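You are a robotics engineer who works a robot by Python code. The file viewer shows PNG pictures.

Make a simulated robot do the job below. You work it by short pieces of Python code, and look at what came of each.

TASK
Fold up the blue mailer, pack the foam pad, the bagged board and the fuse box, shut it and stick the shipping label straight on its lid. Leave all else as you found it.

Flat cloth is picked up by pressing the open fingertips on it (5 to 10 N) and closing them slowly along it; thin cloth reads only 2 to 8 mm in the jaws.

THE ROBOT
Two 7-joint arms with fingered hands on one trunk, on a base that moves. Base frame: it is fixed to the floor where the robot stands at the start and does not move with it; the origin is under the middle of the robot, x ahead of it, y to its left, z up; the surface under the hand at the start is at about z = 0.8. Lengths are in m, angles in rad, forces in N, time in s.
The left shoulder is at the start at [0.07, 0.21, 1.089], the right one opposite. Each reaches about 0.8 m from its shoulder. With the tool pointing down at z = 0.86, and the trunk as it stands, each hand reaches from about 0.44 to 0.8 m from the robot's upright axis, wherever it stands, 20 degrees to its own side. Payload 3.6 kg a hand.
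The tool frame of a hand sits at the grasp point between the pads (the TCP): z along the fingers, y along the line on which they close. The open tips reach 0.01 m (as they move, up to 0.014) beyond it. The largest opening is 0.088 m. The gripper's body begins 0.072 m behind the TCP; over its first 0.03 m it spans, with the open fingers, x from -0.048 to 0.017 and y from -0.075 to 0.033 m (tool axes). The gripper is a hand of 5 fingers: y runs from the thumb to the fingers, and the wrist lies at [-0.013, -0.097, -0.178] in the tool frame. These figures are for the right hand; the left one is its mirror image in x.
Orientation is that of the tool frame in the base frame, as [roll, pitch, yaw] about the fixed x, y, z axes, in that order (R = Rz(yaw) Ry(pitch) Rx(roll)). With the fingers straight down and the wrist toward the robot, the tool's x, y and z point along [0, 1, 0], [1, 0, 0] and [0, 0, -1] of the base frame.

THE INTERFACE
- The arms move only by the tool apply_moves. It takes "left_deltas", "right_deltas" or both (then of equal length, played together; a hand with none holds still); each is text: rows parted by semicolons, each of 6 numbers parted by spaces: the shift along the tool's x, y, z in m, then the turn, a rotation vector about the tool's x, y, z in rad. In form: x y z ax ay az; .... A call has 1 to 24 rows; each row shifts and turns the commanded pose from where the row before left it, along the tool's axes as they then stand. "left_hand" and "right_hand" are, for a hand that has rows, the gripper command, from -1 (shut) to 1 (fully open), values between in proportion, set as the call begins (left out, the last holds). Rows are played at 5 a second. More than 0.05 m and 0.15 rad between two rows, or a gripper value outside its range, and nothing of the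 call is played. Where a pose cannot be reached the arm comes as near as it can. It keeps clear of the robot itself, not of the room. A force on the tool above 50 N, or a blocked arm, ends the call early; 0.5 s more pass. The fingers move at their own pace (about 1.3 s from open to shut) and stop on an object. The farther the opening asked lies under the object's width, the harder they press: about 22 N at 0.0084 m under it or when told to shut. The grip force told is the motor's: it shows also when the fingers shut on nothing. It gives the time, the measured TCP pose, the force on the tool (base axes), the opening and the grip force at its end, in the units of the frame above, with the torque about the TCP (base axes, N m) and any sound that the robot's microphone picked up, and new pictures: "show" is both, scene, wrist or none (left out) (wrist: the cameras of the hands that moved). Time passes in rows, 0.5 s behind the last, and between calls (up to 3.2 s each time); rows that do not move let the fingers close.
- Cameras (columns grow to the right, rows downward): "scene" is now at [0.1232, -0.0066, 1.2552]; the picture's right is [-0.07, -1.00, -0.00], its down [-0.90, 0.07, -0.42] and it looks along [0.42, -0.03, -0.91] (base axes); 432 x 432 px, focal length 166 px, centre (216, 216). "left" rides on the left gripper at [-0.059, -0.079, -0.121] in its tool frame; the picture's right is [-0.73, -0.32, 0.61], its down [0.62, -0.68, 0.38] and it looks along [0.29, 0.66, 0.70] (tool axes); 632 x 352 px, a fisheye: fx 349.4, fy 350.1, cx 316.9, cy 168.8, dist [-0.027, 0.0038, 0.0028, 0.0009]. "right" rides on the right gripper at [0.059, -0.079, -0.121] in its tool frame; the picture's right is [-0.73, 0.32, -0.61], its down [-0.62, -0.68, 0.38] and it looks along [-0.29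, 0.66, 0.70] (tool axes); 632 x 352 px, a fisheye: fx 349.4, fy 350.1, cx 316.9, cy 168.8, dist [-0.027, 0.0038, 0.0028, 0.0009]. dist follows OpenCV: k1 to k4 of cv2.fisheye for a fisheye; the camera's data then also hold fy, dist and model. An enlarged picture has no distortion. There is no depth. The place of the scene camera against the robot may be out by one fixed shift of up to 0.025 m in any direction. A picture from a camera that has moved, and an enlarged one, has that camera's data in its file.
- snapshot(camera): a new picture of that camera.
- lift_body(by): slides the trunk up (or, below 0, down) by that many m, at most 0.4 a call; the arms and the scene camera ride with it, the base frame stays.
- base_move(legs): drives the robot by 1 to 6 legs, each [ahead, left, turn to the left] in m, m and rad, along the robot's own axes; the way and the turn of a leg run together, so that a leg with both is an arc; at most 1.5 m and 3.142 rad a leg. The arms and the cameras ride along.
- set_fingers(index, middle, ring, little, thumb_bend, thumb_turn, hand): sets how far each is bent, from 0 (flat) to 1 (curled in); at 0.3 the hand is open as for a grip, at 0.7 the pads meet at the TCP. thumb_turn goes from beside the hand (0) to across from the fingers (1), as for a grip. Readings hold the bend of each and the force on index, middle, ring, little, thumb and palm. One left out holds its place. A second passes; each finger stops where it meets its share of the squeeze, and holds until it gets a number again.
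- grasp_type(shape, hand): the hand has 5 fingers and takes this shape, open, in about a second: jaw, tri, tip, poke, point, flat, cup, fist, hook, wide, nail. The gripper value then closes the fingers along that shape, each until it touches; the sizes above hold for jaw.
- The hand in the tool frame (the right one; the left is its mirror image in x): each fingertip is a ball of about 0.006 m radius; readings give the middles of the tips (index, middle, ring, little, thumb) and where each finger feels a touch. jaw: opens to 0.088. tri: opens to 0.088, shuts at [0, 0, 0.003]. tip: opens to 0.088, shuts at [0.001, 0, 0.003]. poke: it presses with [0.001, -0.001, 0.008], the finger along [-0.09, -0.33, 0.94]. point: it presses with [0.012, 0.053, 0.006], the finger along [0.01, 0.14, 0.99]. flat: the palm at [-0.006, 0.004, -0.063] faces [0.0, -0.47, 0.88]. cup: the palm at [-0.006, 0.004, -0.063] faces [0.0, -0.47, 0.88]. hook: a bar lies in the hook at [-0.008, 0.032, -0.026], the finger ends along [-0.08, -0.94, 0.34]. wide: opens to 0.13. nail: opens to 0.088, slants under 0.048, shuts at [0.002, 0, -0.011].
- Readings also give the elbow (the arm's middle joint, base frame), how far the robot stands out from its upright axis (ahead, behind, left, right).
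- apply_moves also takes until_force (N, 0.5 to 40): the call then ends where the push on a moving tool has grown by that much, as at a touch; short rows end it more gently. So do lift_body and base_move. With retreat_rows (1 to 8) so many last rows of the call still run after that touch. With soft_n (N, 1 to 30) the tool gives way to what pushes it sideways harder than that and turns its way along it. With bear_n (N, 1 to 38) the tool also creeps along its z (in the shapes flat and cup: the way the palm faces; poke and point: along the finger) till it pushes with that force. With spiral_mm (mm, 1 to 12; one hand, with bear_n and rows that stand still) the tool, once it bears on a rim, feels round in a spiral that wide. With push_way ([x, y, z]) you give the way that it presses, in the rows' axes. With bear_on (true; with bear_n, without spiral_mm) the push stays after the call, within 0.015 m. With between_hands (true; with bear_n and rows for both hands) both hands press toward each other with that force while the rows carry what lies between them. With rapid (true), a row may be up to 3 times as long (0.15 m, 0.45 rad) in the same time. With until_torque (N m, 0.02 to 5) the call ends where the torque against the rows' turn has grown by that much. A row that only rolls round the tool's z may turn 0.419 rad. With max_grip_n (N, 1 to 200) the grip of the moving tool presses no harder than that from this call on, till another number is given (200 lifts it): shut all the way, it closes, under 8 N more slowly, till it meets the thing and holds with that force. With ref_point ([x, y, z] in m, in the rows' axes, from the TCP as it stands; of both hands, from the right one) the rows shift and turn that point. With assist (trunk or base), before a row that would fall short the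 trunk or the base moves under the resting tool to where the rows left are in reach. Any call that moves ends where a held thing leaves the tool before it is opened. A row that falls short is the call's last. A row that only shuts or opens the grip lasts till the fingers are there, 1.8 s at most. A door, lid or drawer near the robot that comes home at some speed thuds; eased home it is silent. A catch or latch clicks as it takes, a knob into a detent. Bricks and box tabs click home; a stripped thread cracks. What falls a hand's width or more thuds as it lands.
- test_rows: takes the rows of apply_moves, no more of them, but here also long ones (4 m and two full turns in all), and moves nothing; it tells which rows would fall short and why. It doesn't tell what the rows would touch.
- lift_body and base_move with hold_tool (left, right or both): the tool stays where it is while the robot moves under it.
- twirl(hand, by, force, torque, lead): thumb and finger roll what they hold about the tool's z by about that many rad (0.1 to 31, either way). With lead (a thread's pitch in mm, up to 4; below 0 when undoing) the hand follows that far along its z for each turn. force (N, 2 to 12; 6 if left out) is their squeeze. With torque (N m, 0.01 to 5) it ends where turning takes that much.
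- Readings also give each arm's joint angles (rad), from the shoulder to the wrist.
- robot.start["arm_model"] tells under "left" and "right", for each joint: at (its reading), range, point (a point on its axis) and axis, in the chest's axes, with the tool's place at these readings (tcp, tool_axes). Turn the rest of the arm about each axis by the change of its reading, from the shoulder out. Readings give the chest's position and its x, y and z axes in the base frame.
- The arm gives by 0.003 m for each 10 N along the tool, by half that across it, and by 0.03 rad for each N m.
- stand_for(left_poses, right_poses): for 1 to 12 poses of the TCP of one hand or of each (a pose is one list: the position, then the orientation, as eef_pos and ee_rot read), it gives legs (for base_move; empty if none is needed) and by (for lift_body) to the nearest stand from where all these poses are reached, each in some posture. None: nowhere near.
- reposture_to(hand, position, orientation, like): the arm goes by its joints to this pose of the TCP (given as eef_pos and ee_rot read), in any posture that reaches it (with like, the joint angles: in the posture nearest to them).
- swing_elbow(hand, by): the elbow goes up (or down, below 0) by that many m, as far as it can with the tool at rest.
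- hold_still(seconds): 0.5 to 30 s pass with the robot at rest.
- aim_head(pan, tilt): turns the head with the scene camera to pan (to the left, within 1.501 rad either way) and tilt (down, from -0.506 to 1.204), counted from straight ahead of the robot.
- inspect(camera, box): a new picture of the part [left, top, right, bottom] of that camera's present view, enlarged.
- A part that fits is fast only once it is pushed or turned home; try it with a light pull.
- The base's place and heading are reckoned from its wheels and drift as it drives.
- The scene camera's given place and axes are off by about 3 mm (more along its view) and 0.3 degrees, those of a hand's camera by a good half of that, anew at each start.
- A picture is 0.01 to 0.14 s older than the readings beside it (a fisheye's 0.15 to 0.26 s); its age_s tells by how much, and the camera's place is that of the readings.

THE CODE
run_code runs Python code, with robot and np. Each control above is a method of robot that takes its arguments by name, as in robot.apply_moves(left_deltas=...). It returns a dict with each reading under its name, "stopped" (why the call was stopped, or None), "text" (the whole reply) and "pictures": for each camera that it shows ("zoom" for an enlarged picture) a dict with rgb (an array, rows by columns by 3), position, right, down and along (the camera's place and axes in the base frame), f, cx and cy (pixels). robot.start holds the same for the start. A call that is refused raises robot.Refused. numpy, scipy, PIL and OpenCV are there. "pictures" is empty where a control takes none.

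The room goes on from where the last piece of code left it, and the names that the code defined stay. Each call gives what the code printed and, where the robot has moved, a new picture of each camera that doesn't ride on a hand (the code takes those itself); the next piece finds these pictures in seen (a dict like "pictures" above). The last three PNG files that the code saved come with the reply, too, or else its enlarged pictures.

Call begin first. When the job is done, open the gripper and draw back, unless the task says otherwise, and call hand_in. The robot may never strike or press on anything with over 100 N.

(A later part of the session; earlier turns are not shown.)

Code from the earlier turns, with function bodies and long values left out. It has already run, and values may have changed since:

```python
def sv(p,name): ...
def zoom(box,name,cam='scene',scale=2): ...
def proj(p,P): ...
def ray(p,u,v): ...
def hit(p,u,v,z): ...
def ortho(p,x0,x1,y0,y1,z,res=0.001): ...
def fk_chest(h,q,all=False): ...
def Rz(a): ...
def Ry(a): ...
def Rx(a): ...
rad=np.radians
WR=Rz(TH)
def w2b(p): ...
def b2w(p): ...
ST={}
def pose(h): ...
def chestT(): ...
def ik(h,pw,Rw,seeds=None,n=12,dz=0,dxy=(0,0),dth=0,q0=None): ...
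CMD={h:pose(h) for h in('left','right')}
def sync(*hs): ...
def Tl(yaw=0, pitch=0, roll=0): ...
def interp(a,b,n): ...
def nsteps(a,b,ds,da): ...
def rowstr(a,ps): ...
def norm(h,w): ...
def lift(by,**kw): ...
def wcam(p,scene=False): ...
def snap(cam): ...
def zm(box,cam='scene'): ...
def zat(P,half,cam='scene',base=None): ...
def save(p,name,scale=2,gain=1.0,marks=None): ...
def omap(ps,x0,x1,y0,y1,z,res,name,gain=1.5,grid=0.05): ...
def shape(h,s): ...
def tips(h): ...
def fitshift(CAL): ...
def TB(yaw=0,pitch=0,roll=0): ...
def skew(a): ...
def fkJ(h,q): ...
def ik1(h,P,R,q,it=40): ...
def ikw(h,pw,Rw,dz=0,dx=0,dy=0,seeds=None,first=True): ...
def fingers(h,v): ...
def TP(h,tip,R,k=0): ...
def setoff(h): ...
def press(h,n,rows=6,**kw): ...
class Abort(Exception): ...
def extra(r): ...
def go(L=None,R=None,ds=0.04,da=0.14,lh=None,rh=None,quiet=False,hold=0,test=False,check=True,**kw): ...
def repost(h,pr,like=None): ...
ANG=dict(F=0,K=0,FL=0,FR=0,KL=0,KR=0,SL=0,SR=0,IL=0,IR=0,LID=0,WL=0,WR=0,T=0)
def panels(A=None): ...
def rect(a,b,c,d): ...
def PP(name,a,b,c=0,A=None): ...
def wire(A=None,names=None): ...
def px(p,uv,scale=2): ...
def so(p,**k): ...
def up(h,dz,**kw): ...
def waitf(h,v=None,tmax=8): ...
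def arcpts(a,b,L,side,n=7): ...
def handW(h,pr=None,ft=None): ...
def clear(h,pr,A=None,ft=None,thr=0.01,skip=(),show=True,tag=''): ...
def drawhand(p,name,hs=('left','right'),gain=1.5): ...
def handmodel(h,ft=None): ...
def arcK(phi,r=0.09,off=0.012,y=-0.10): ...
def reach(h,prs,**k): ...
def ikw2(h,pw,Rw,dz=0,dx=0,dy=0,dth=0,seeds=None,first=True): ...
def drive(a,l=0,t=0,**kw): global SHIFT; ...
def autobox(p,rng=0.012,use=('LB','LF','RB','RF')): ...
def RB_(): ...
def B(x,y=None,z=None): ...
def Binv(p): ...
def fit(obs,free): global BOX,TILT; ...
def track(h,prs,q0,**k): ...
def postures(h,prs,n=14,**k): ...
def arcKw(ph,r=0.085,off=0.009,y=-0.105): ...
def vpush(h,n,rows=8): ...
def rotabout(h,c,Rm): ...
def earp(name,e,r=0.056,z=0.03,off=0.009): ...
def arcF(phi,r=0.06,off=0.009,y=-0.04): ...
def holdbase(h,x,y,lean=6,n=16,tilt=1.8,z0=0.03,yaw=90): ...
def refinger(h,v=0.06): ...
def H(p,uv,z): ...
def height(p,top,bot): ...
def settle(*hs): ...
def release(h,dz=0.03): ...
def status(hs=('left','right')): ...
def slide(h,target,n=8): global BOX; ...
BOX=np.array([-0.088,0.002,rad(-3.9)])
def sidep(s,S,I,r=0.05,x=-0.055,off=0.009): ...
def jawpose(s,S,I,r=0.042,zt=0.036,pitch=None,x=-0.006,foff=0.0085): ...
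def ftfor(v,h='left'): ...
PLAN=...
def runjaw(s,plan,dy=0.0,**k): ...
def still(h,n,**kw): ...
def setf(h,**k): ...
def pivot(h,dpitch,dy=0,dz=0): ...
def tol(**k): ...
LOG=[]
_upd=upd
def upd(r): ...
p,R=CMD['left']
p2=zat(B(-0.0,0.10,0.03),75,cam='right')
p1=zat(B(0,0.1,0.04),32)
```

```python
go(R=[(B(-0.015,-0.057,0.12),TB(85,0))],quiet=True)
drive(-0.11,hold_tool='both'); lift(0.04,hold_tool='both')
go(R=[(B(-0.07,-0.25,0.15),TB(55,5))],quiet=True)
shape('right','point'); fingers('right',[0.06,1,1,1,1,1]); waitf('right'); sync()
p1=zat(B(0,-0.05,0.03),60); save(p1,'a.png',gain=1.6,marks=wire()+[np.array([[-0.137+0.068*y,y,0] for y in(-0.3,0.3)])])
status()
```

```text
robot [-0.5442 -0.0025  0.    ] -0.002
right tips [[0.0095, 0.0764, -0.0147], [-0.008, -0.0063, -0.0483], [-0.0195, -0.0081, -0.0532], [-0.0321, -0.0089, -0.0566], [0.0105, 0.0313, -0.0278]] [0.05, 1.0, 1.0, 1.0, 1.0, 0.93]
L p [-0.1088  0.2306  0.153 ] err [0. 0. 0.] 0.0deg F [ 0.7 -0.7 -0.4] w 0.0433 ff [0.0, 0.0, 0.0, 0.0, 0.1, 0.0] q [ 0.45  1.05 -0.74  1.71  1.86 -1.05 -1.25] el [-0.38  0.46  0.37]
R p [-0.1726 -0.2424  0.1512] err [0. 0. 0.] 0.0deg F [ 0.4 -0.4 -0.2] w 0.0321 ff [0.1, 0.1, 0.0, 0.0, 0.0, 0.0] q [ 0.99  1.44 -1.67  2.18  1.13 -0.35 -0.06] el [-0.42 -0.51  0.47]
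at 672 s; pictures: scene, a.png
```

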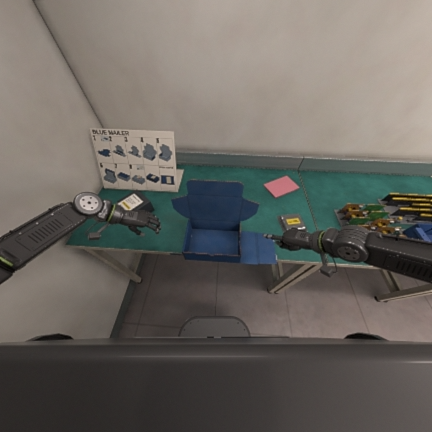

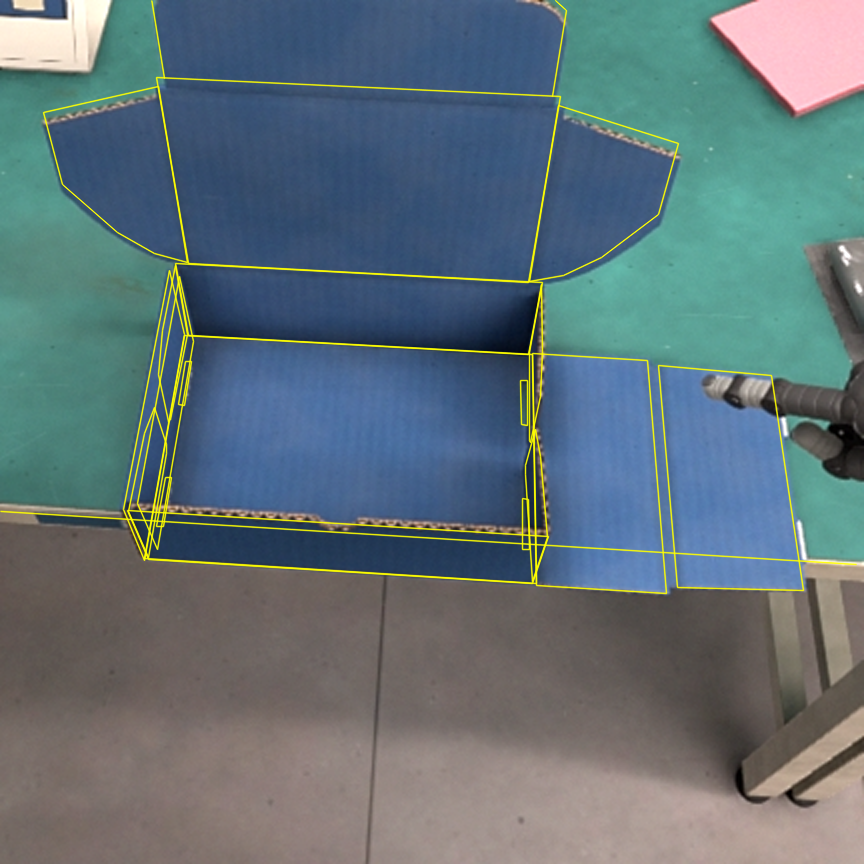

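```python
ANG.update(K=87,F=90,FR=92)
go(L=[(B(-0.015,0.052,0.13),TB(-85,0))],lh=0.2,quiet=True)
holdbase('left',-0.005,0.052,tilt=0.0,n=14,lean=8,yaw=85)
RR=TB(8,0)
pre=[TP('right',B(-0.13,-0.245,0.04),RR),TP('right',B(-0.105,-0.245,-0.014),RR),TP('right',B(-0.069,-0.245,-0.014),RR)]
arc=[TP('right',B(-0.069,-0.245,0.0),RR),TP('right',B(-0.064,-0.245,0.012),RR)]+[TP('right',sidep('R',S,I,r=0.046,x=-0.058 if S<15 else -0.054),RR) for S,I in[(12,12),(20,17),(32,18),(45,19),(58,20),(70,22),(80,24),(89,30),(90,45),(90,62)]]
go(R=pre+arc,test=True)
go(R=pre[:2],ds=0.025,hold=2,quiet=True); sync('right'); go(R=pre[2],ds=0.01,hold=2); print(Binv(tips('right')[0]))
go(R=arc[:6],ds=0.01,hold=3); print(Binv(tips('right')[0]))
p1=zat(B(0,-0.1,0.03),55); save(p1,'a.png',gain=1.5,marks=wire({'SR':45,'IR':19}))
```

```text
>> stopped in row 4 (left hand): the force on the tool changed by as much as was asked; the commanded pose now lies on the row's line, as far along as the tool got
L p [-0.0863  0.0523  0.0118] err [0. 0. 0.] 0.0deg F [-1.8  3.4 14.2] w 0.0526 ff [10.9, 0.0, 0.1, 0.1, 3.1, 0.0] q [ 0.55  0.5  -1.07  1.4   1.25 -0.82 -1.08] el [-0.31  0.33  0.28]
TEST every row is in reach
R p [-0.2445 -0.2517 -0.0294] err [ 0.1  3.3 -0.7] 0.4deg F [-0.5 -0.  -0.8] w 0.0345 ff [0.5, 0.0, 0.0, 0.0, 0.1, 0.0] q [ 0.29  1.07 -1.49  1.92 -0.39 -0.84  1.72] el [-0.42 -0.47  0.35]
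[-0.0672 -0.2416 -0.012 ]
R p [-0.2271 -0.2077  0.0801] err [-0.4  4.3 -2.5] 0.3deg F [-1.5  0.1 -1.2] w 0.0337 ff [1.1, 0.0, 0.0, 0.0, 0.0, 0.0] q [ 0.45  1.15 -1.47  2.31 -0.12 -1.12  1.52] el [-0.4  -0.48  0.38]
[-0.053  -0.1977  0.0969]
at 689 s; pictures: scene, a.png
```

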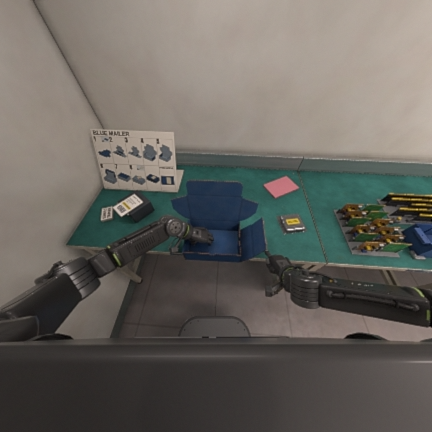

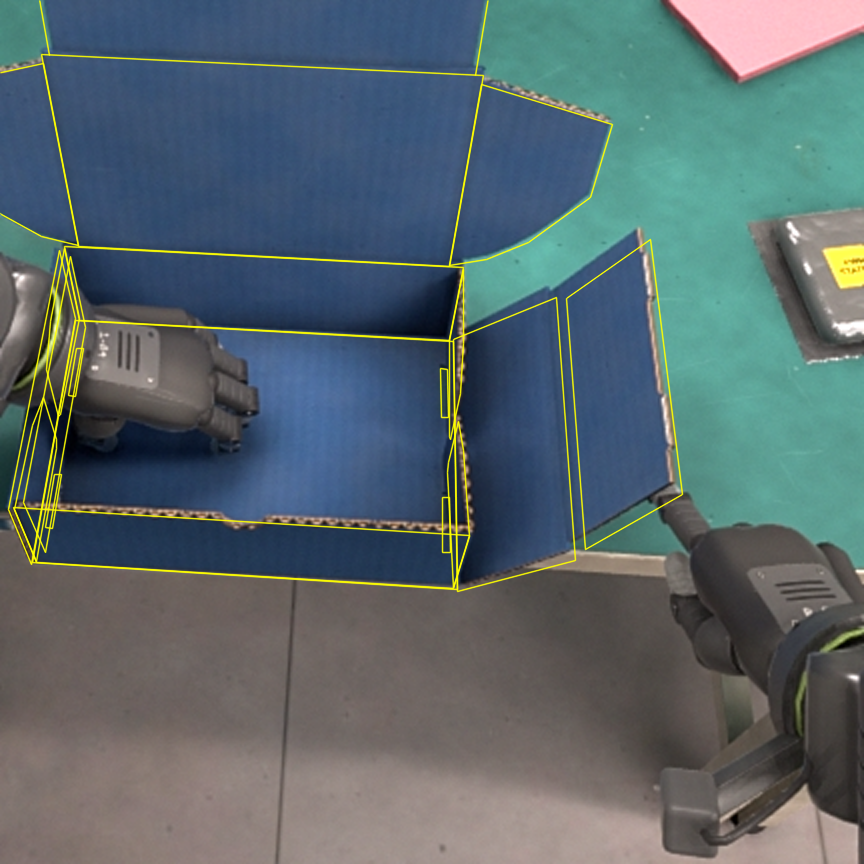

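```python
go(R=arc[6:],ds=0.01,hold=3); print(Binv(tips('right')[0]))
p1=zat(B(0,-0.1,0.06),45); save(p1,'a.png',gain=1.6)
p,R=CMD['right']; go(R=[(p+[0,-0.03,0.02],R),(p+[0,-0.13,0.02],R),(p+[-0.0,-0.2,0.04],R),([-0.14,-0.33,0.18],TB(70,25))],ds=0.025,quiet=True)
shape('right','jaw'); go(R=CMD['right'],rh=1,hold=3,max_grip_n=200,quiet=True)
release('left',0.015)
drive(0.115,hold_tool='both'); lift(-0.04,hold_tool='both'); status()
p1=zat(B(0,-0.06,0.04),52); save(p1,'b.png',gain=1.6)
```

```text
R p [-0.2195 -0.0806  0.0948] err [-1.2  6.4 -2.2] 0.2deg F [-0.3 -2.9  1.1] w 0.0349 ff [2.3, 0.1, 0.1, 0.0, 0.0, 0.1] q [-0.2   0.39 -0.73  2.26 -0.29 -1.38  0.74] el [-0.51 -0.31  0.22]
[-0.0519 -0.0735  0.1137]
robot [-0.4295 -0.0014  0.    ] -0.002
L p [-0.0864  0.0529  0.0238] err [0. 0. 0.] 0.0deg F [-0.5  0.4 -0.2] w 0.0522 ff [0.1, 0.0, 0.0, 0.0, 0.0, 0.0] q [ 0.35  0.73 -1.07  1.98  0.91 -0.87 -0.65] el [-0.26  0.39  0.25]
R p [-0.1379 -0.3217  0.1804] err [0. 0. 0.] 0.0deg F [ 0.4 -0.4 -0.2] w 0.0878 ff [0.0, 0.1, 0.0, 0.1, 0.0, 0.0] q [-0.93  0.92  0.66  2.08  2.14 -1.09 -1.44] el [-0.48 -0.47  0.35]
at 706 s; pictures: scene, a.png, b.png
```

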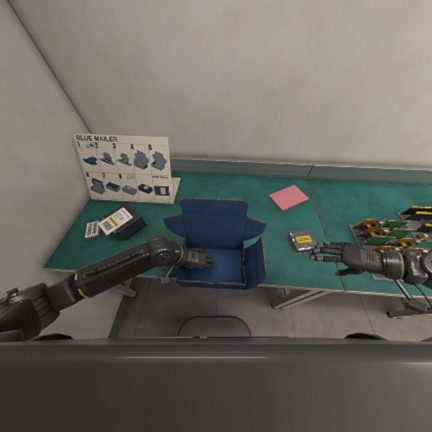

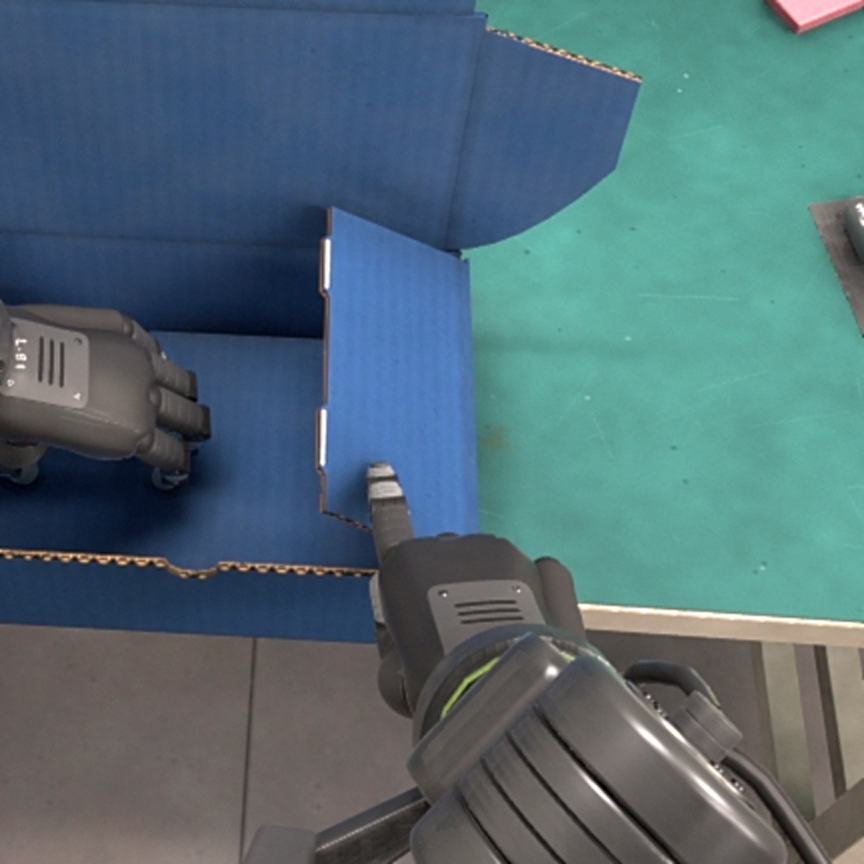

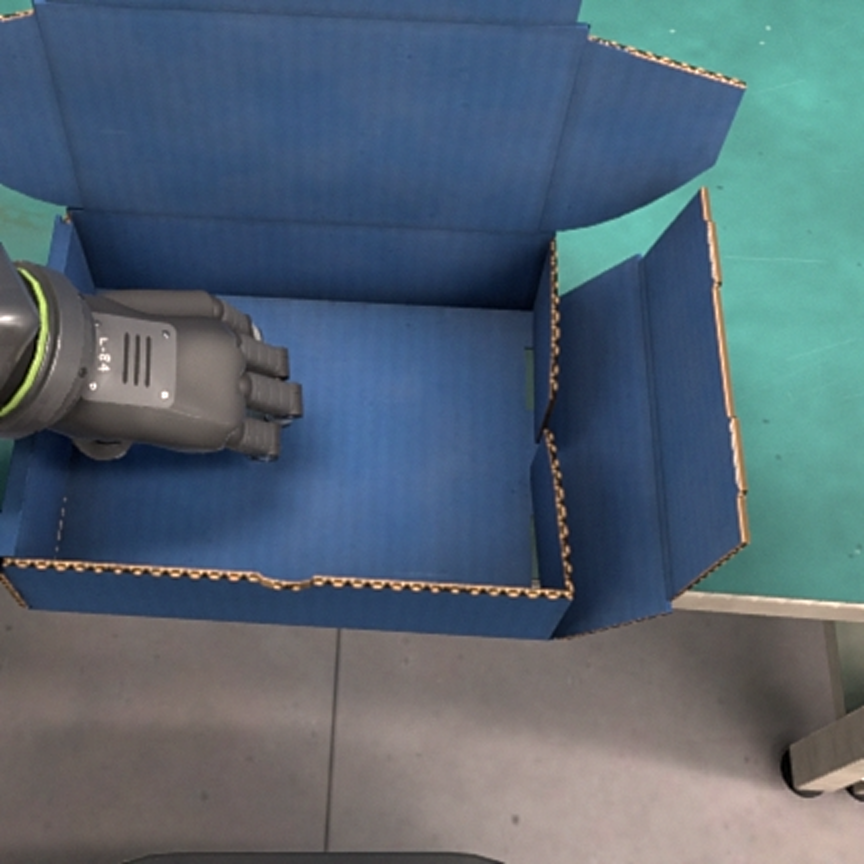

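```python
ANG.update(SR=60,IR=28)
fit([(p1,(8,563),'F',0.075,0.113),(p1,(571,594),'F',0.075,-0.113),(p1,(553,637),'SR',0,-0.078),(p1,(533,311),'base',0.076,-0.112),(p1,(671,610),'SR',0.075,-0.078),(p1,(639,255),'SR',0.075,0.078),(p1,(745,544),'IR',0.073,-0.0715),(p1,(704,187),'IR',0.073,0.0715),(p1,(553,233),'K',0.075,-0.113),(p1,(69,209),'K',0.075,0.113)],['box','F','K','SR','IR'])
holdbase('left',-0.005,0.052,tilt=0.7,n=14,lean=8,yaw=85,z0=0.024)
pr0=jawpose('R',ANG['SR'],ANG['IR'],pitch=(42,0.0995))[0]
pre=[(pr0[0]+[-0.01,-0.08,0.06],TB(85,35)),(pr0[0]+[0,-0.025,0.0],pr0[1])]
PLANR=[(ANG['SR'],ANG['IR'],(42,0.0995)),(75,45,(42,0.0995)),(85,60,(42,0.0995)),(90,75,(42,0.0995)),(90,90,(40,0.085))]
go(R=pre+[jawpose('R',S,I,pitch=pt)[0] for S,I,pt in PLANR+PLAN[5:]],test=True)
```

```text
BOX [-0.0835 -0.0012] -3.3 TILT 0.0 [0. 0.] {'F': 90.7, 'K': 86.2, 'SR': 59.7, 'IR': 23.5} res mm [-2.3 -0.5  0.8  0.   0.3  1.9  0.3  0.   0.   0.6  0.5 -0.3  0.5 -1.3 -0.3 -1.   1.1 -0.2 -0.7  0. ]
  >> stopped in row 3 (left hand): the force on the tool changed by as much as was asked; the commanded pose now lies on the row's line, as far along as the tool got
L p [-0.086   0.048   0.0129] err [0. 0. 0.] 0.0deg F [-0.4 -0.5 12.8] w 0.053 ff [0.7, 0.0, 0.0, 0.0, 13.2, 0.1] q [ 0.34  0.71 -1.08  1.94  0.9  -0.84 -0.66] el [-0.26  0.39  0.24]
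TEST every row is in reach
at 710 s; pictures: scene
```

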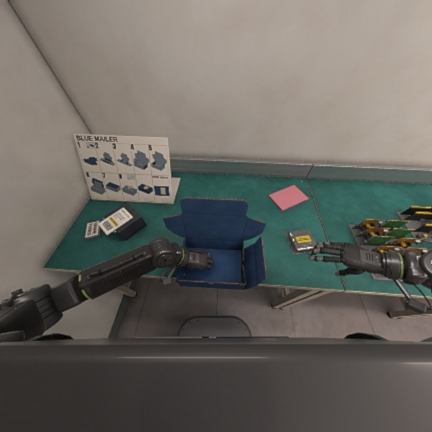

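```python
sync('left'); go(L=rotabout('left',tips('left')[4],Rx(rad(1.0))),hold=1,quiet=True); vpush('left',15)
sync('right'); go(R=pre,ds=0.025,hold=2); sync('right')
runjaw('R',PLANR)
p1=zat(B(0,-0.1,0.06),45); save(p1,'a.png',gain=1.6,marks=wire({'SR':90,'IR':90},names=['SR','IR','F']))
```

```text
L p [-0.0869  0.0496  0.0125] err [0. 0. 0.] 0.0deg F [ 0.2 -0.2 13.9] w 0.0535 ff [5.2, 0.1, 0.0, 0.0, 8.5, 0.0] q [ 0.34  0.71 -1.08  1.94  0.9  -0.84 -0.66] el [-0.26  0.39  0.24]
R p [-0.1015 -0.2327  0.0843] err [0.1 0.7 2.1] 0.1deg F [-0.8  0.4  0. ] w 0.0878 ff [0.0, 0.0, 0.0, 0.1, 0.0, 0.0] q [-0.17  0.88 -0.24  1.57  2.31 -1.3  -1.9 ] el [-0.36 -0.45  0.28]
59.72830666348901 23.47239398846155 v 1.00 w 0.0878 idx [-0.1704  0.1126] mid [-0.1691  0.1121] th [-0.2451  0.0465] ff [0.0, 0.1, 0.0, 0.0, 0.1, 0.0] F [ 0.1  0.4 -0.2]
75 45 v 1.00 w 0.0878 idx [-0.1229  0.12  ] mid [-0.1222  0.1198] th [-0.1976  0.0539] ff [0.0, 0.6, 0.0, 0.0, 0.1, 0.1] F [-0.8 -0.1 -0.2]
85 60 v 1.00 w 0.0878 idx [-0.092  0.112] mid [-0.0908  0.1116] th [-0.1665  0.0457] ff [0.0, 1.6, 0.0, 0.0, 0.0, 0.0] F [ 0.8 -1.3  0.4]
90 75 v 1.00 w 0.0878 idx [-0.0729  0.0991] mid [-0.0727  0.0984] th [-0.1473  0.0326] ff [0.1, 2.4, 0.1, 0.0, 0.0, 0.0] F [ 0.5 -1.5  1.9]
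90 90 v 0.66 w 0.0759 idx [-0.068   0.0853] mid [-0.069  0.086] th [-0.1311  0.0337] ff [1.5, 0.5, 0.4, 0.1, 0.0, 0.0] F [0.3 0.1 3.4]
at 726 s; pictures: scene, a.png
```

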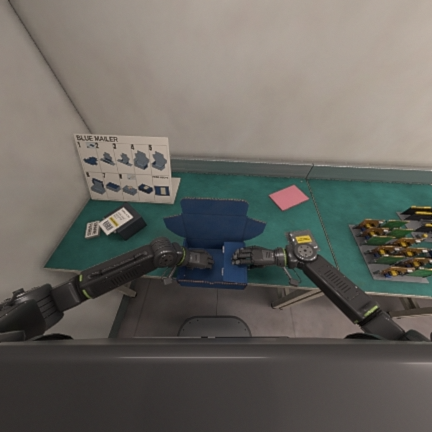

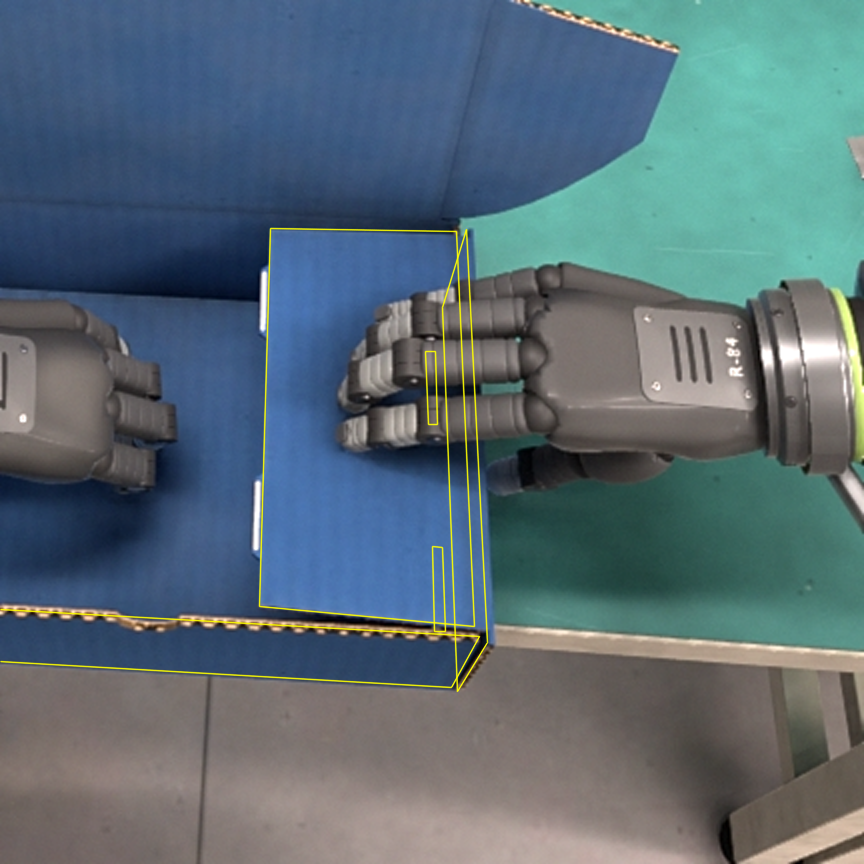

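```python
pivot('right',-9,dy=0.005)
pivot('right',-9)
setf('right',index=0.5,middle=0.5,ring=0.5,little=0.45)
pivot('right',-8,dy=0.0005)
setf('right',index=0.58,middle=0.58,ring=0.58,little=0.5)
pivot('right',-7)
setf('right',index=0.66,middle=0.66,ring=0.66,little=0.55)
setf('right',index=0.71,middle=0.71,ring=0.71,little=0.62)
p1=zat(B(0,-0.1,0.05),40); save(p1,'a.png',gain=1.7)
p2=zat(B(-0.01,-0.09,0.03),75,cam='left'); save(p2,'b.png',gain=1.8)
```

```text
pitch 31.0 idx [-0.0574  0.0764] mid [-0.0562  0.0751] th [-0.1308  0.0332] ff [0.7, 0.9, 0.0, 0.0, 0.0, 0.1] F [ 0.3 -1.   1.4]
pitch 22.0 idx [-0.0494  0.0646] mid [-0.049   0.0649] th [-0.1299  0.0331] ff [0.8, 0.4, 0.0, 0.0, 0.0, 0.0] F [-0.3  0.5  1.7]
[0.44, 0.5, 0.5, 0.45, 0.39, 0.98] idx [-0.0576  0.0604] mid [-0.0624  0.0583] th [-0.1299  0.0333] ff [0.0, 1.4, 0.0, 0.0, 0.0, 0.1] F [-0.6 -1.4  1.8]
pitch 14.0 idx [-0.0555  0.0488] mid [-0.055   0.0505] th [-0.1301  0.0322] ff [1.0, 0.1, 0.8, 0.0, 0.1, 0.0] F [-0.1  0.   0.7]
[0.51, 0.58, 0.57, 0.5, 0.4, 0.98] idx [-0.0617  0.0463] mid [-0.0697  0.0471] th [-0.1301  0.0325] ff [0.1, 1.8, 0.0, 0.1, 0.1, 0.1] F [0.7 0.9 1.6]
pitch 7.0 idx [-0.065   0.0372] mid [-0.0675  0.039 ] th [-0.1292  0.0321] ff [0.0, 1.6, 0.1, 0.0, 0.1, 0.1] F [1.1 0.  1.8]
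[0.67, 0.64, 0.66, 0.55, 0.41, 0.99] idx [-0.0765  0.0353] mid [-0.0757  0.0343] th [-0.1291  0.0318] ff [1.5, 1.0, 0.0, 0.0, 0.1, 0.1] F [0.4 3.4 0.9]
[0.7, 0.72, 0.71, 0.62, 0.41, 0.99] idx [-0.0808  0.0363] mid [-0.0841  0.0369] th [-0.1291  0.0318] ff [0.0, 2.3, 0.1, 0.0, 0.1, 0.0] F [-0.2  2.7  1. ]
at 741 s; pictures: scene, a.png, b.png
```

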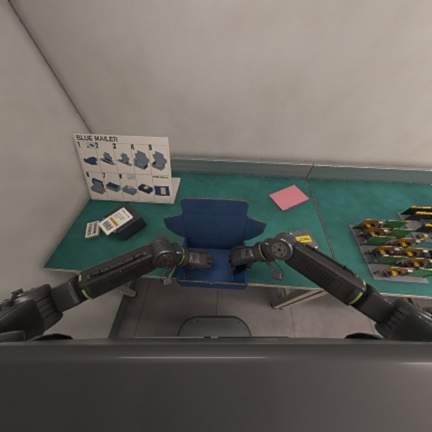

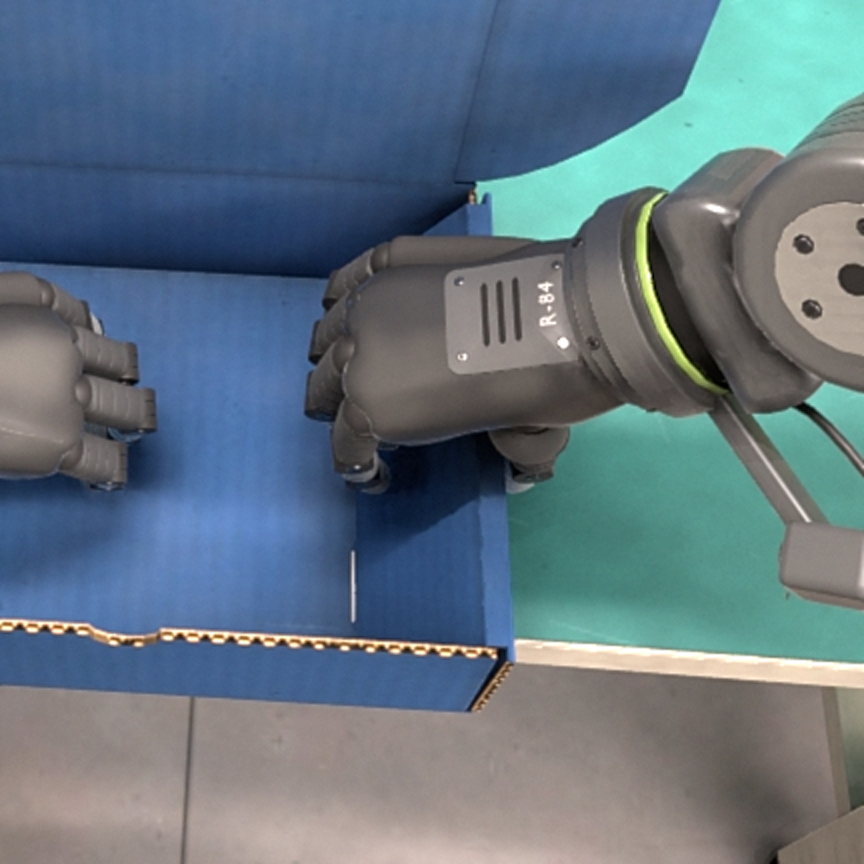

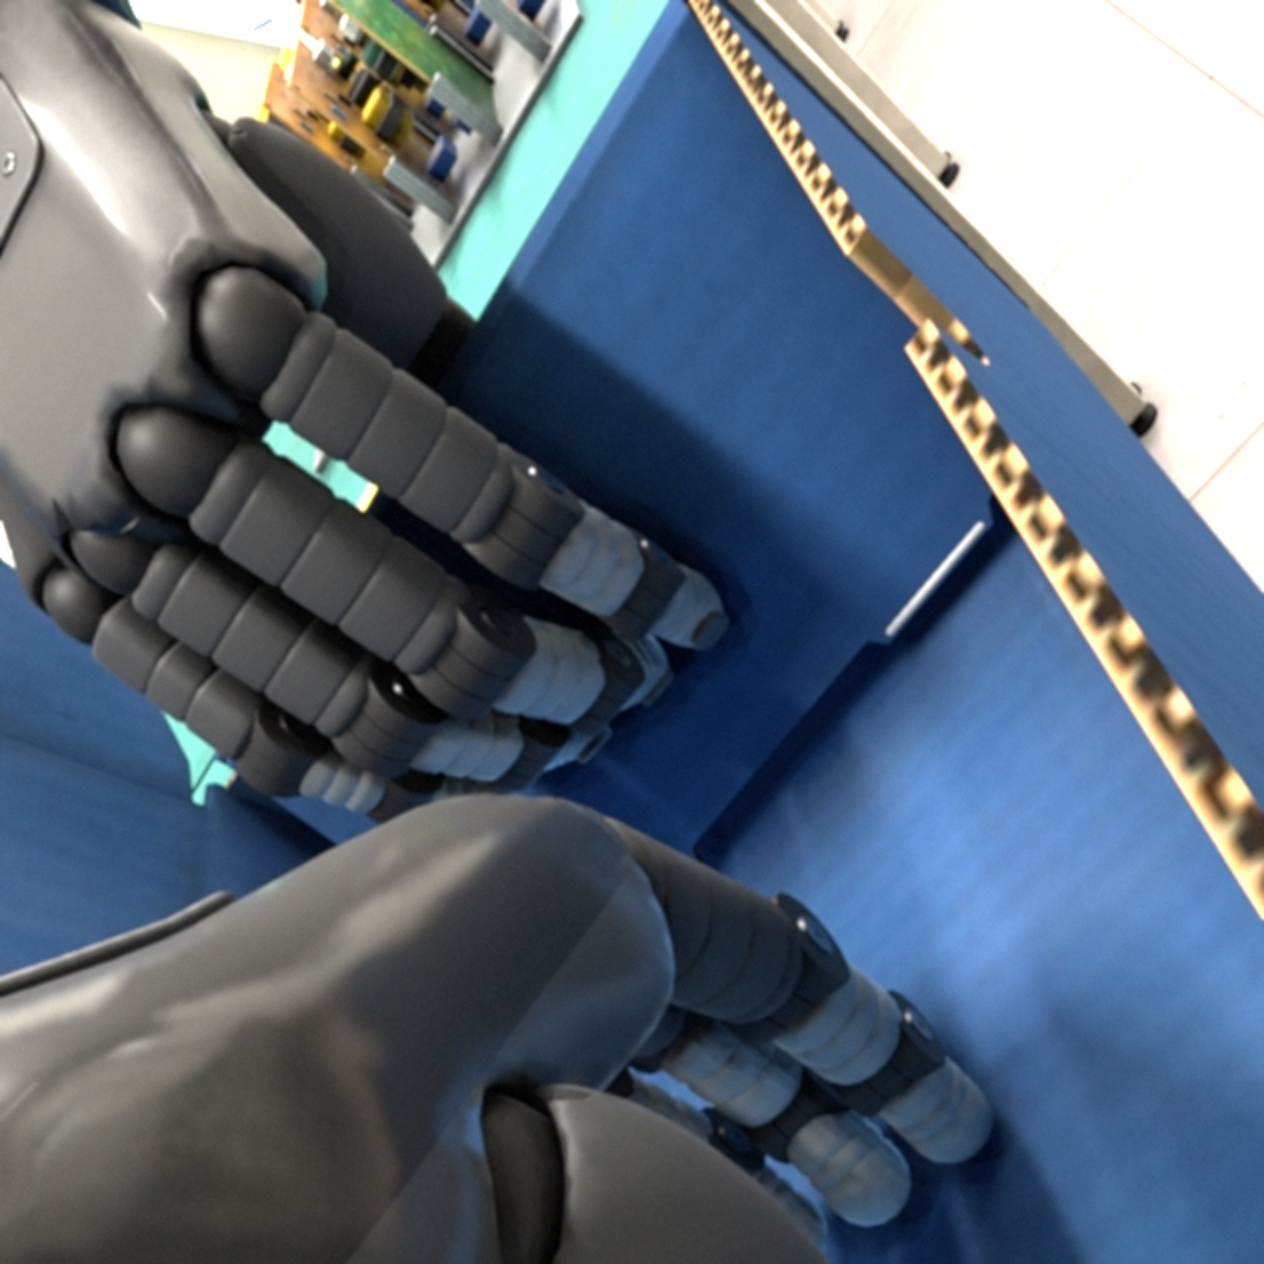

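```python
pivot('right',-7,dy=0.002,dz=-0.008)
still('right',1,max_grip_n=8)
setf('right',thumb_bend=0.56); print(ST['right_fingertips'])
pivot('right',0,dy=-0.005)
setf('right',thumb_bend=0.64); print(ST['right_fingertips'])
pivot('right',0,dy=-0.004)
r=still('right',10,right_hand=-1,max_grip_n=200,soft_n=3); sync('right'); status(); print(ST['right_gripper_force'],ST['right_fingertips'],Binv(tips('right')))
p2=zat(B(-0.01,-0.09,0.03),75,cam='left'); save(p2,'b.png',gain=1.8)
```

```text
pitch 0.0 idx [-0.0809  0.0268] mid [-0.0854  0.0283] th [-0.1285  0.0273] ff [0.1, 2.7, 0.1, 0.1, 10.9, 0.0] F [-1.  -5.3 10.5]
[0.71, 0.72, 0.71, 0.62, 0.44, 1.0] idx [-0.0808  0.0269] mid [-0.0855  0.0276] th [-0.1247  0.0264] ff [0.0, 3.7, 0.0, 0.0, 12.4, 0.1] F [-1.5 -7.4 10.5]
[[0.0048, 0.0053, 0.0021], [-0.0103, 0.0006, 0.0014], [-0.0235, 0.0052, -0.002], [-0.0363, 0.0172, -0.0098], [-0.0001, -0.0386, 0.0023]]
pitch 0.0 idx [-0.082   0.0282] mid [-0.0855  0.0293] th [-0.1259  0.0278] ff [0.0, 7.0, 0.1, 0.1, 5.4, 0.1] F [-1.2  2.8  9.8]
[0.71, 0.72, 0.71, 0.62, 0.55, 1.0] idx [-0.0816  0.0261] mid [-0.0852  0.0271] th [-0.121   0.0259] ff [0.0, 7.9, 0.0, 0.1, 5.7, 0.1] F [-1.5  1.7  9.6]
[[0.0048, 0.0053, 0.0021], [-0.0105, 0.0016, 0.0011], [-0.0235, 0.0052, -0.002], [-0.0363, 0.0172, -0.0098], [0.0004, -0.0341, 0.0023]]
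pitch 0.0 idx [-0.0856  0.0264] mid [-0.0854  0.0283] th [-0.121   0.0269] ff [1.1, 8.8, 0.0, 0.0, 5.0, 0.1] F [0.8 3.3 8.7]
L p [-0.0872  0.0482  0.0137] err [-0.3 -1.4  1.2] 0.1deg F [-1.6  1.2 15.8] w 0.0531 ff [10.5, 0.0, 0.0, 0.0, 5.8, 0.1] q [ 0.34  0.71 -1.08  1.94  0.89 -0.85 -0.66] el [-0.26  0.39  0.24]
R p [-0.0952 -0.0951  0.0294] err [0. 0. 0.] 0.0deg F [-0.8 -4.3  0.2] w 0.0083 ff [8.4, 5.9, 3.7, 0.1, 22.2, 0.1] q [ 0.22  0.74 -0.84  1.97  1.08 -1.04 -0.77] el [-0.28 -0.41  0.24]
22.5 [[0.0047, 0.0032, 0.0022], [-0.0099, 0.0047, 0.0017], [-0.0241, 0.003, 0.001], [-0.036, 0.0026, -0.0096], [0.0, -0.0261, 0.0029]] [[-0.0109 -0.0913  0.0272]
 [ 0.0037 -0.0897  0.0277]
 [ 0.0179 -0.0913  0.0284]
 [ 0.0298 -0.0916  0.0391]
 [-0.006  -0.1206  0.0265]]
at 749 s; pictures: scene, b.png
```

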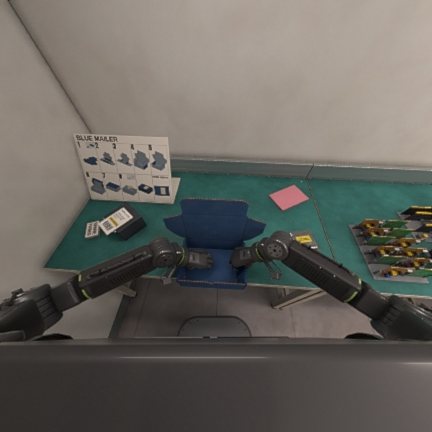

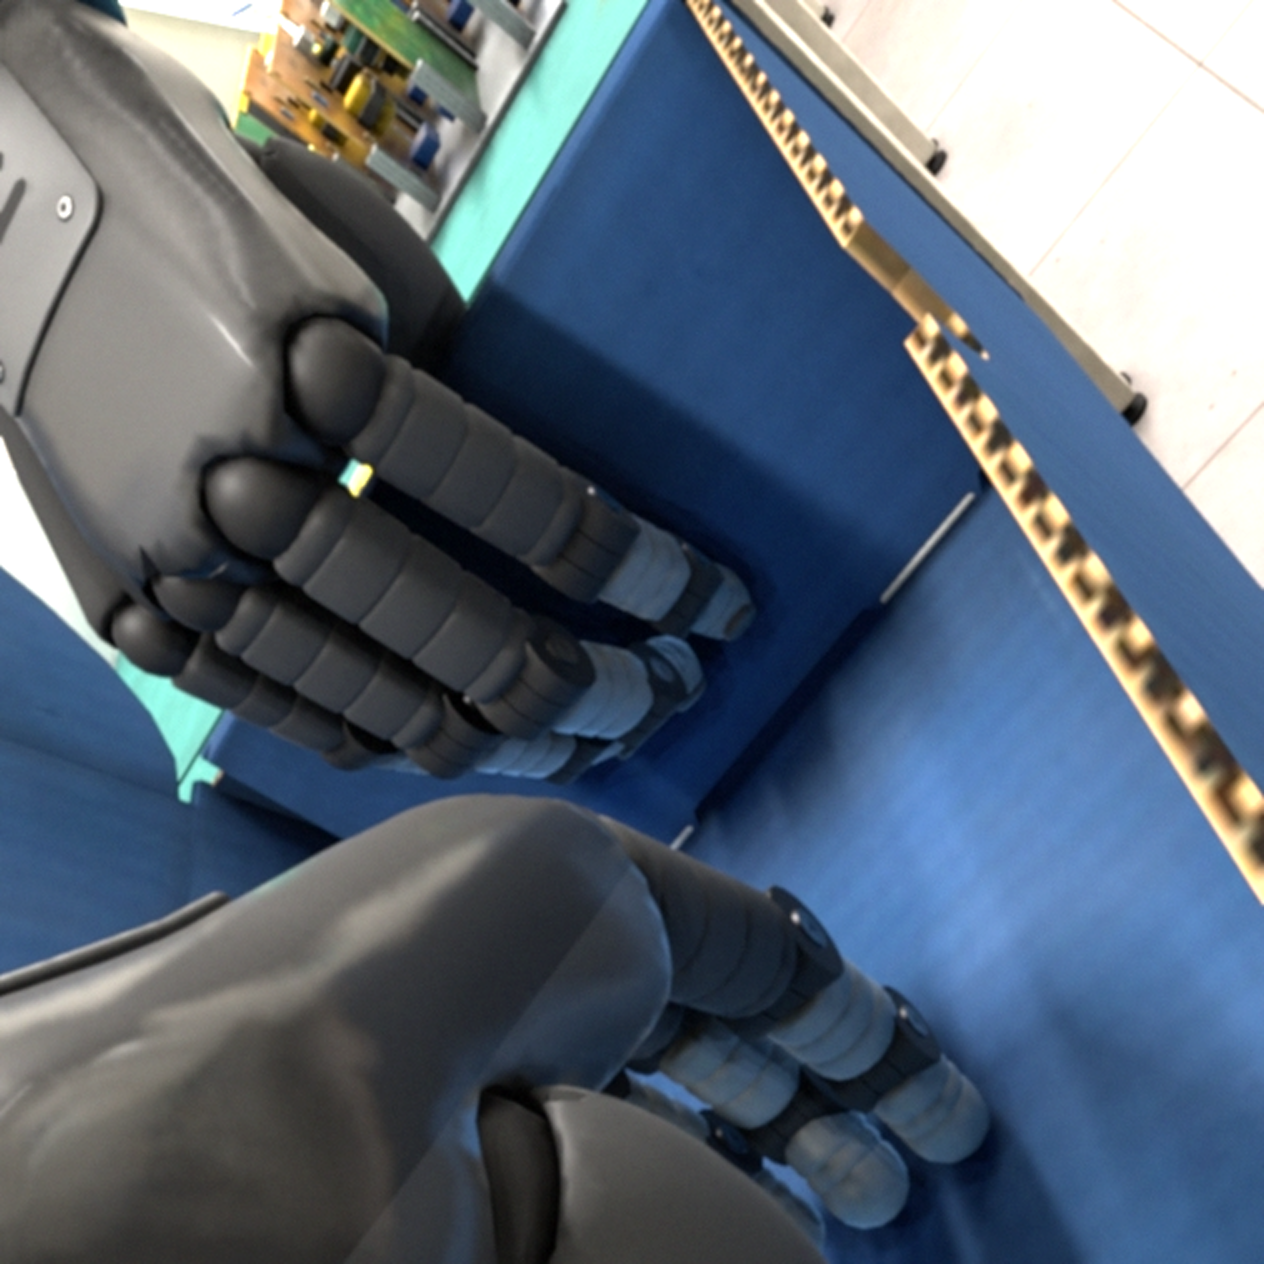

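```python
sync('right')
tol(R=(B(-0.004,-0.1045,0.033),TB(90,0)),rh=-0.35,ds=0.002,hold=4); print(Binv(tips('right')))
go(R=(B(-0.004,-0.1045,0.0235),TB(90,0)),ds=0.003,until_force=4,hold=1)
r=still('right',12,right_hand=-1,soft_n=3); sync('right'); print(Binv(tips('right')))
for i in range(8):
    sync('right'); p,R=CMD['right']
    r=tol(R=(p+Rz(BOX[2])@[0,-0.0012,0],R),rh=-1,hold=4,quiet=True)
    T=Binv(tips('right')); print('w',ST['right_grip_width'],'idx',T[0,1:],'th',T[4,1:],'ff',ST['right_finger forces'],'F',(WR.T@ST['right_wrist_force']).round(1),ST['right_gripper_force'])
    if (WR.T@ST['right_wrist_force'])[1]>7 or T[0,1]<-0.103: break
p2=zat(B(-0.01,-0.09,0.03),75,cam='left'); save(p2,'b.png',gain=1.8)
```

```text
R p [-0.094  -0.105   0.0336] err [-0.5  0.3  0.6] 0.3deg F [ 0.5  0.5 -1. ] w 0.0278 ff [0.1, 0.0, 0.0, 0.0, 0.0, 0.0] q [ 0.22  0.77 -0.82  1.98  1.1  -1.03 -0.78] el [-0.29 -0.41  0.25]
[[-0.0102 -0.084   0.0297]
 [ 0.0052 -0.0841  0.0298]
 [ 0.0182 -0.084   0.0327]
 [ 0.0318 -0.0823  0.0434]
 [-0.0037 -0.1252  0.0306]]
R p [-0.0938 -0.104   0.0244] err [-0.2  1.3  0.9] 0.3deg F [ 0.4 -0.   0.6] w 0.0278 ff [0.0, 0.0, 0.0, 0.0, 0.0, 0.0] q [ 0.21  0.76 -0.83  1.96  1.1  -1.02 -0.79] el [-0.29 -0.41  0.24]
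[[-0.008  -0.0965  0.021 ]
 [ 0.0049 -0.0969  0.0216]
 [ 0.0197 -0.0965  0.0236]
 [ 0.0322 -0.097   0.0346]
 [-0.0039 -0.1196  0.0216]]
w 0.0115 idx [-0.0985  0.0207] th [-0.1192  0.023 ] ff [7.7, 2.6, 2.0, 0.0, 16.9, 0.0] F [ 1.1 -3.8  0.1] 22.1
w 0.0072 idx [-0.1035  0.0216] th [-0.1192  0.0223] ff [8.8, 3.8, 1.5, 2.1, 19.1, 0.0] F [ 1.2 -3.4  0.2] 22.2
at 760 s; pictures: scene, b.png
```

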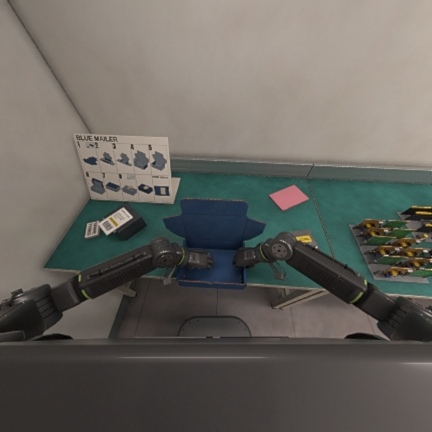

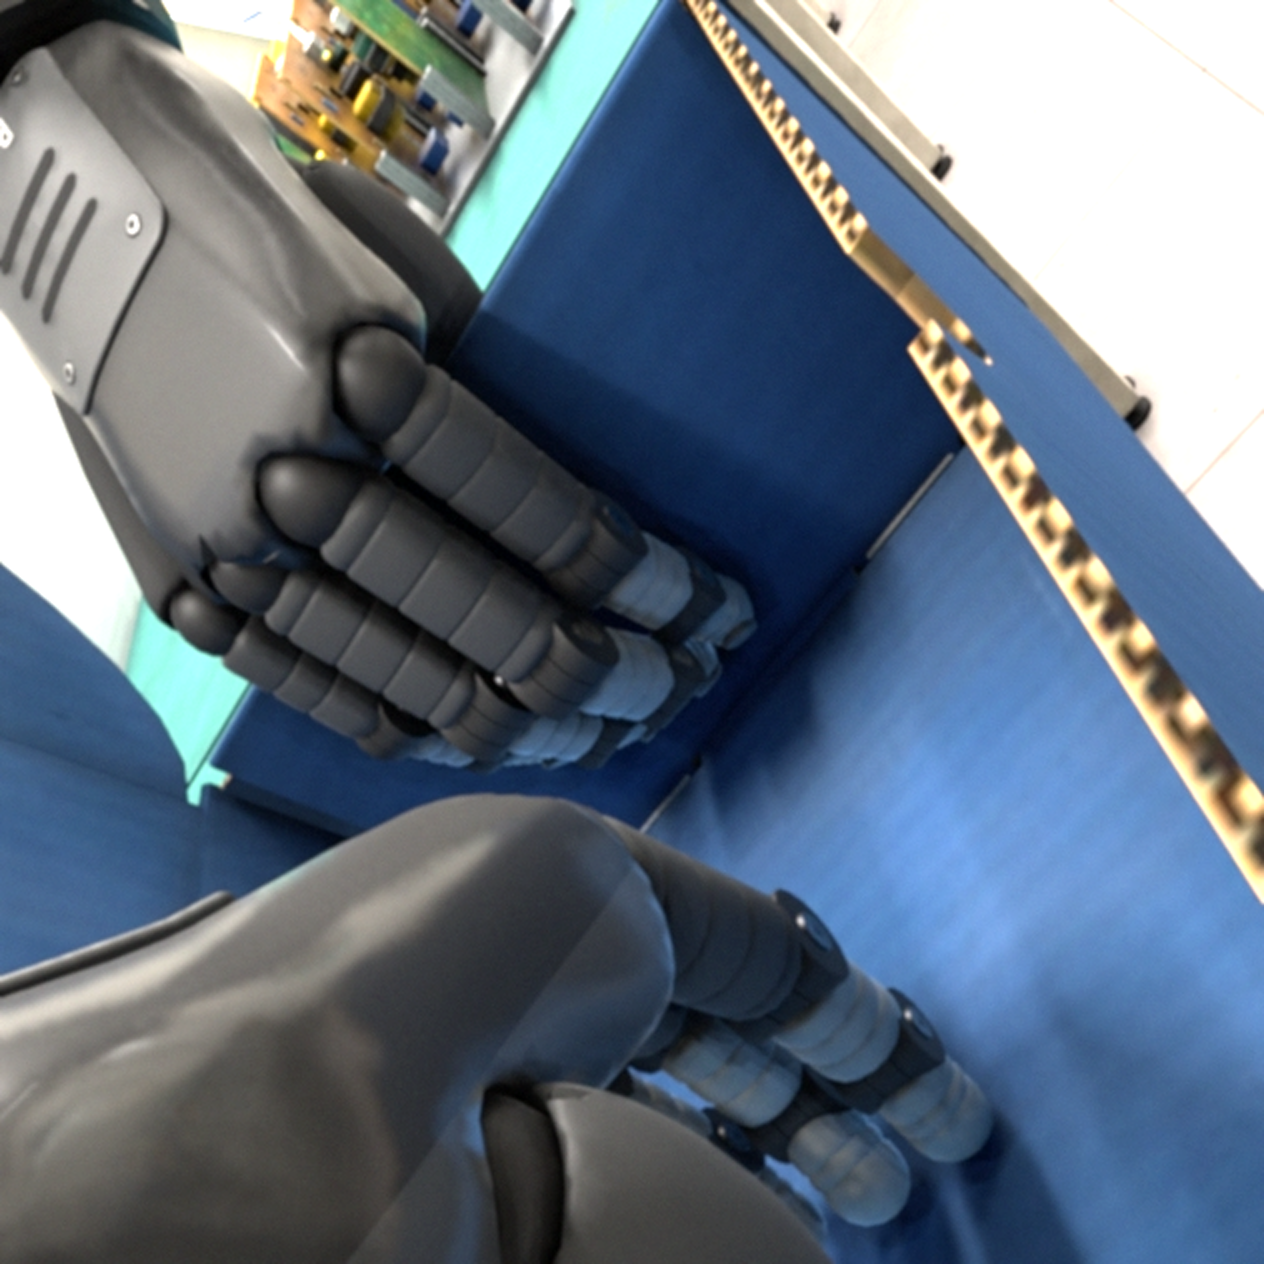

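```python
sync('right'); p,R=CMD['right']
tol(R=(p+[0,0.002,0.002],R),rh=0.0,hold=5,quiet=True)
go(R=[(p+[0,0,0.08],R),(p+[-0.02,-0.1,0.13],TB(80,10))],ds=0.02,hold=2); sync('right')
p2=zat(B(-0.0,-0.10,0.03),75,cam='left'); save(p2,'b.png',gain=1.8)
ANG.update(SR=90,IR=180,FR=90,KR=90)
release('left',0.03); go(L=[(B(-0.015,0.052,0.12),TB(-85,0)),(B(-0.03,0.22,0.15),TB(-80,10))],hold=2,quiet=True); sync()
p1=zat(B(0,0,0.06),55); save(p1,'a.png',gain=1.7)
```

```text
>> heard: click, click
R p [-0.1132 -0.2103  0.1545] err [ 2.1 -0.   1. ] 0.2deg F [-0.8  0.5  0.6] w 0.0436 ff [0.1, 0.1, 0.1, 0.0, 0.0, 0.0] q [-0.13  1.42 -0.41  2.28  1.76 -0.64 -0.96] el [-0.34 -0.52  0.41]
at 769 s; pictures: scene, b.png, a.png
```

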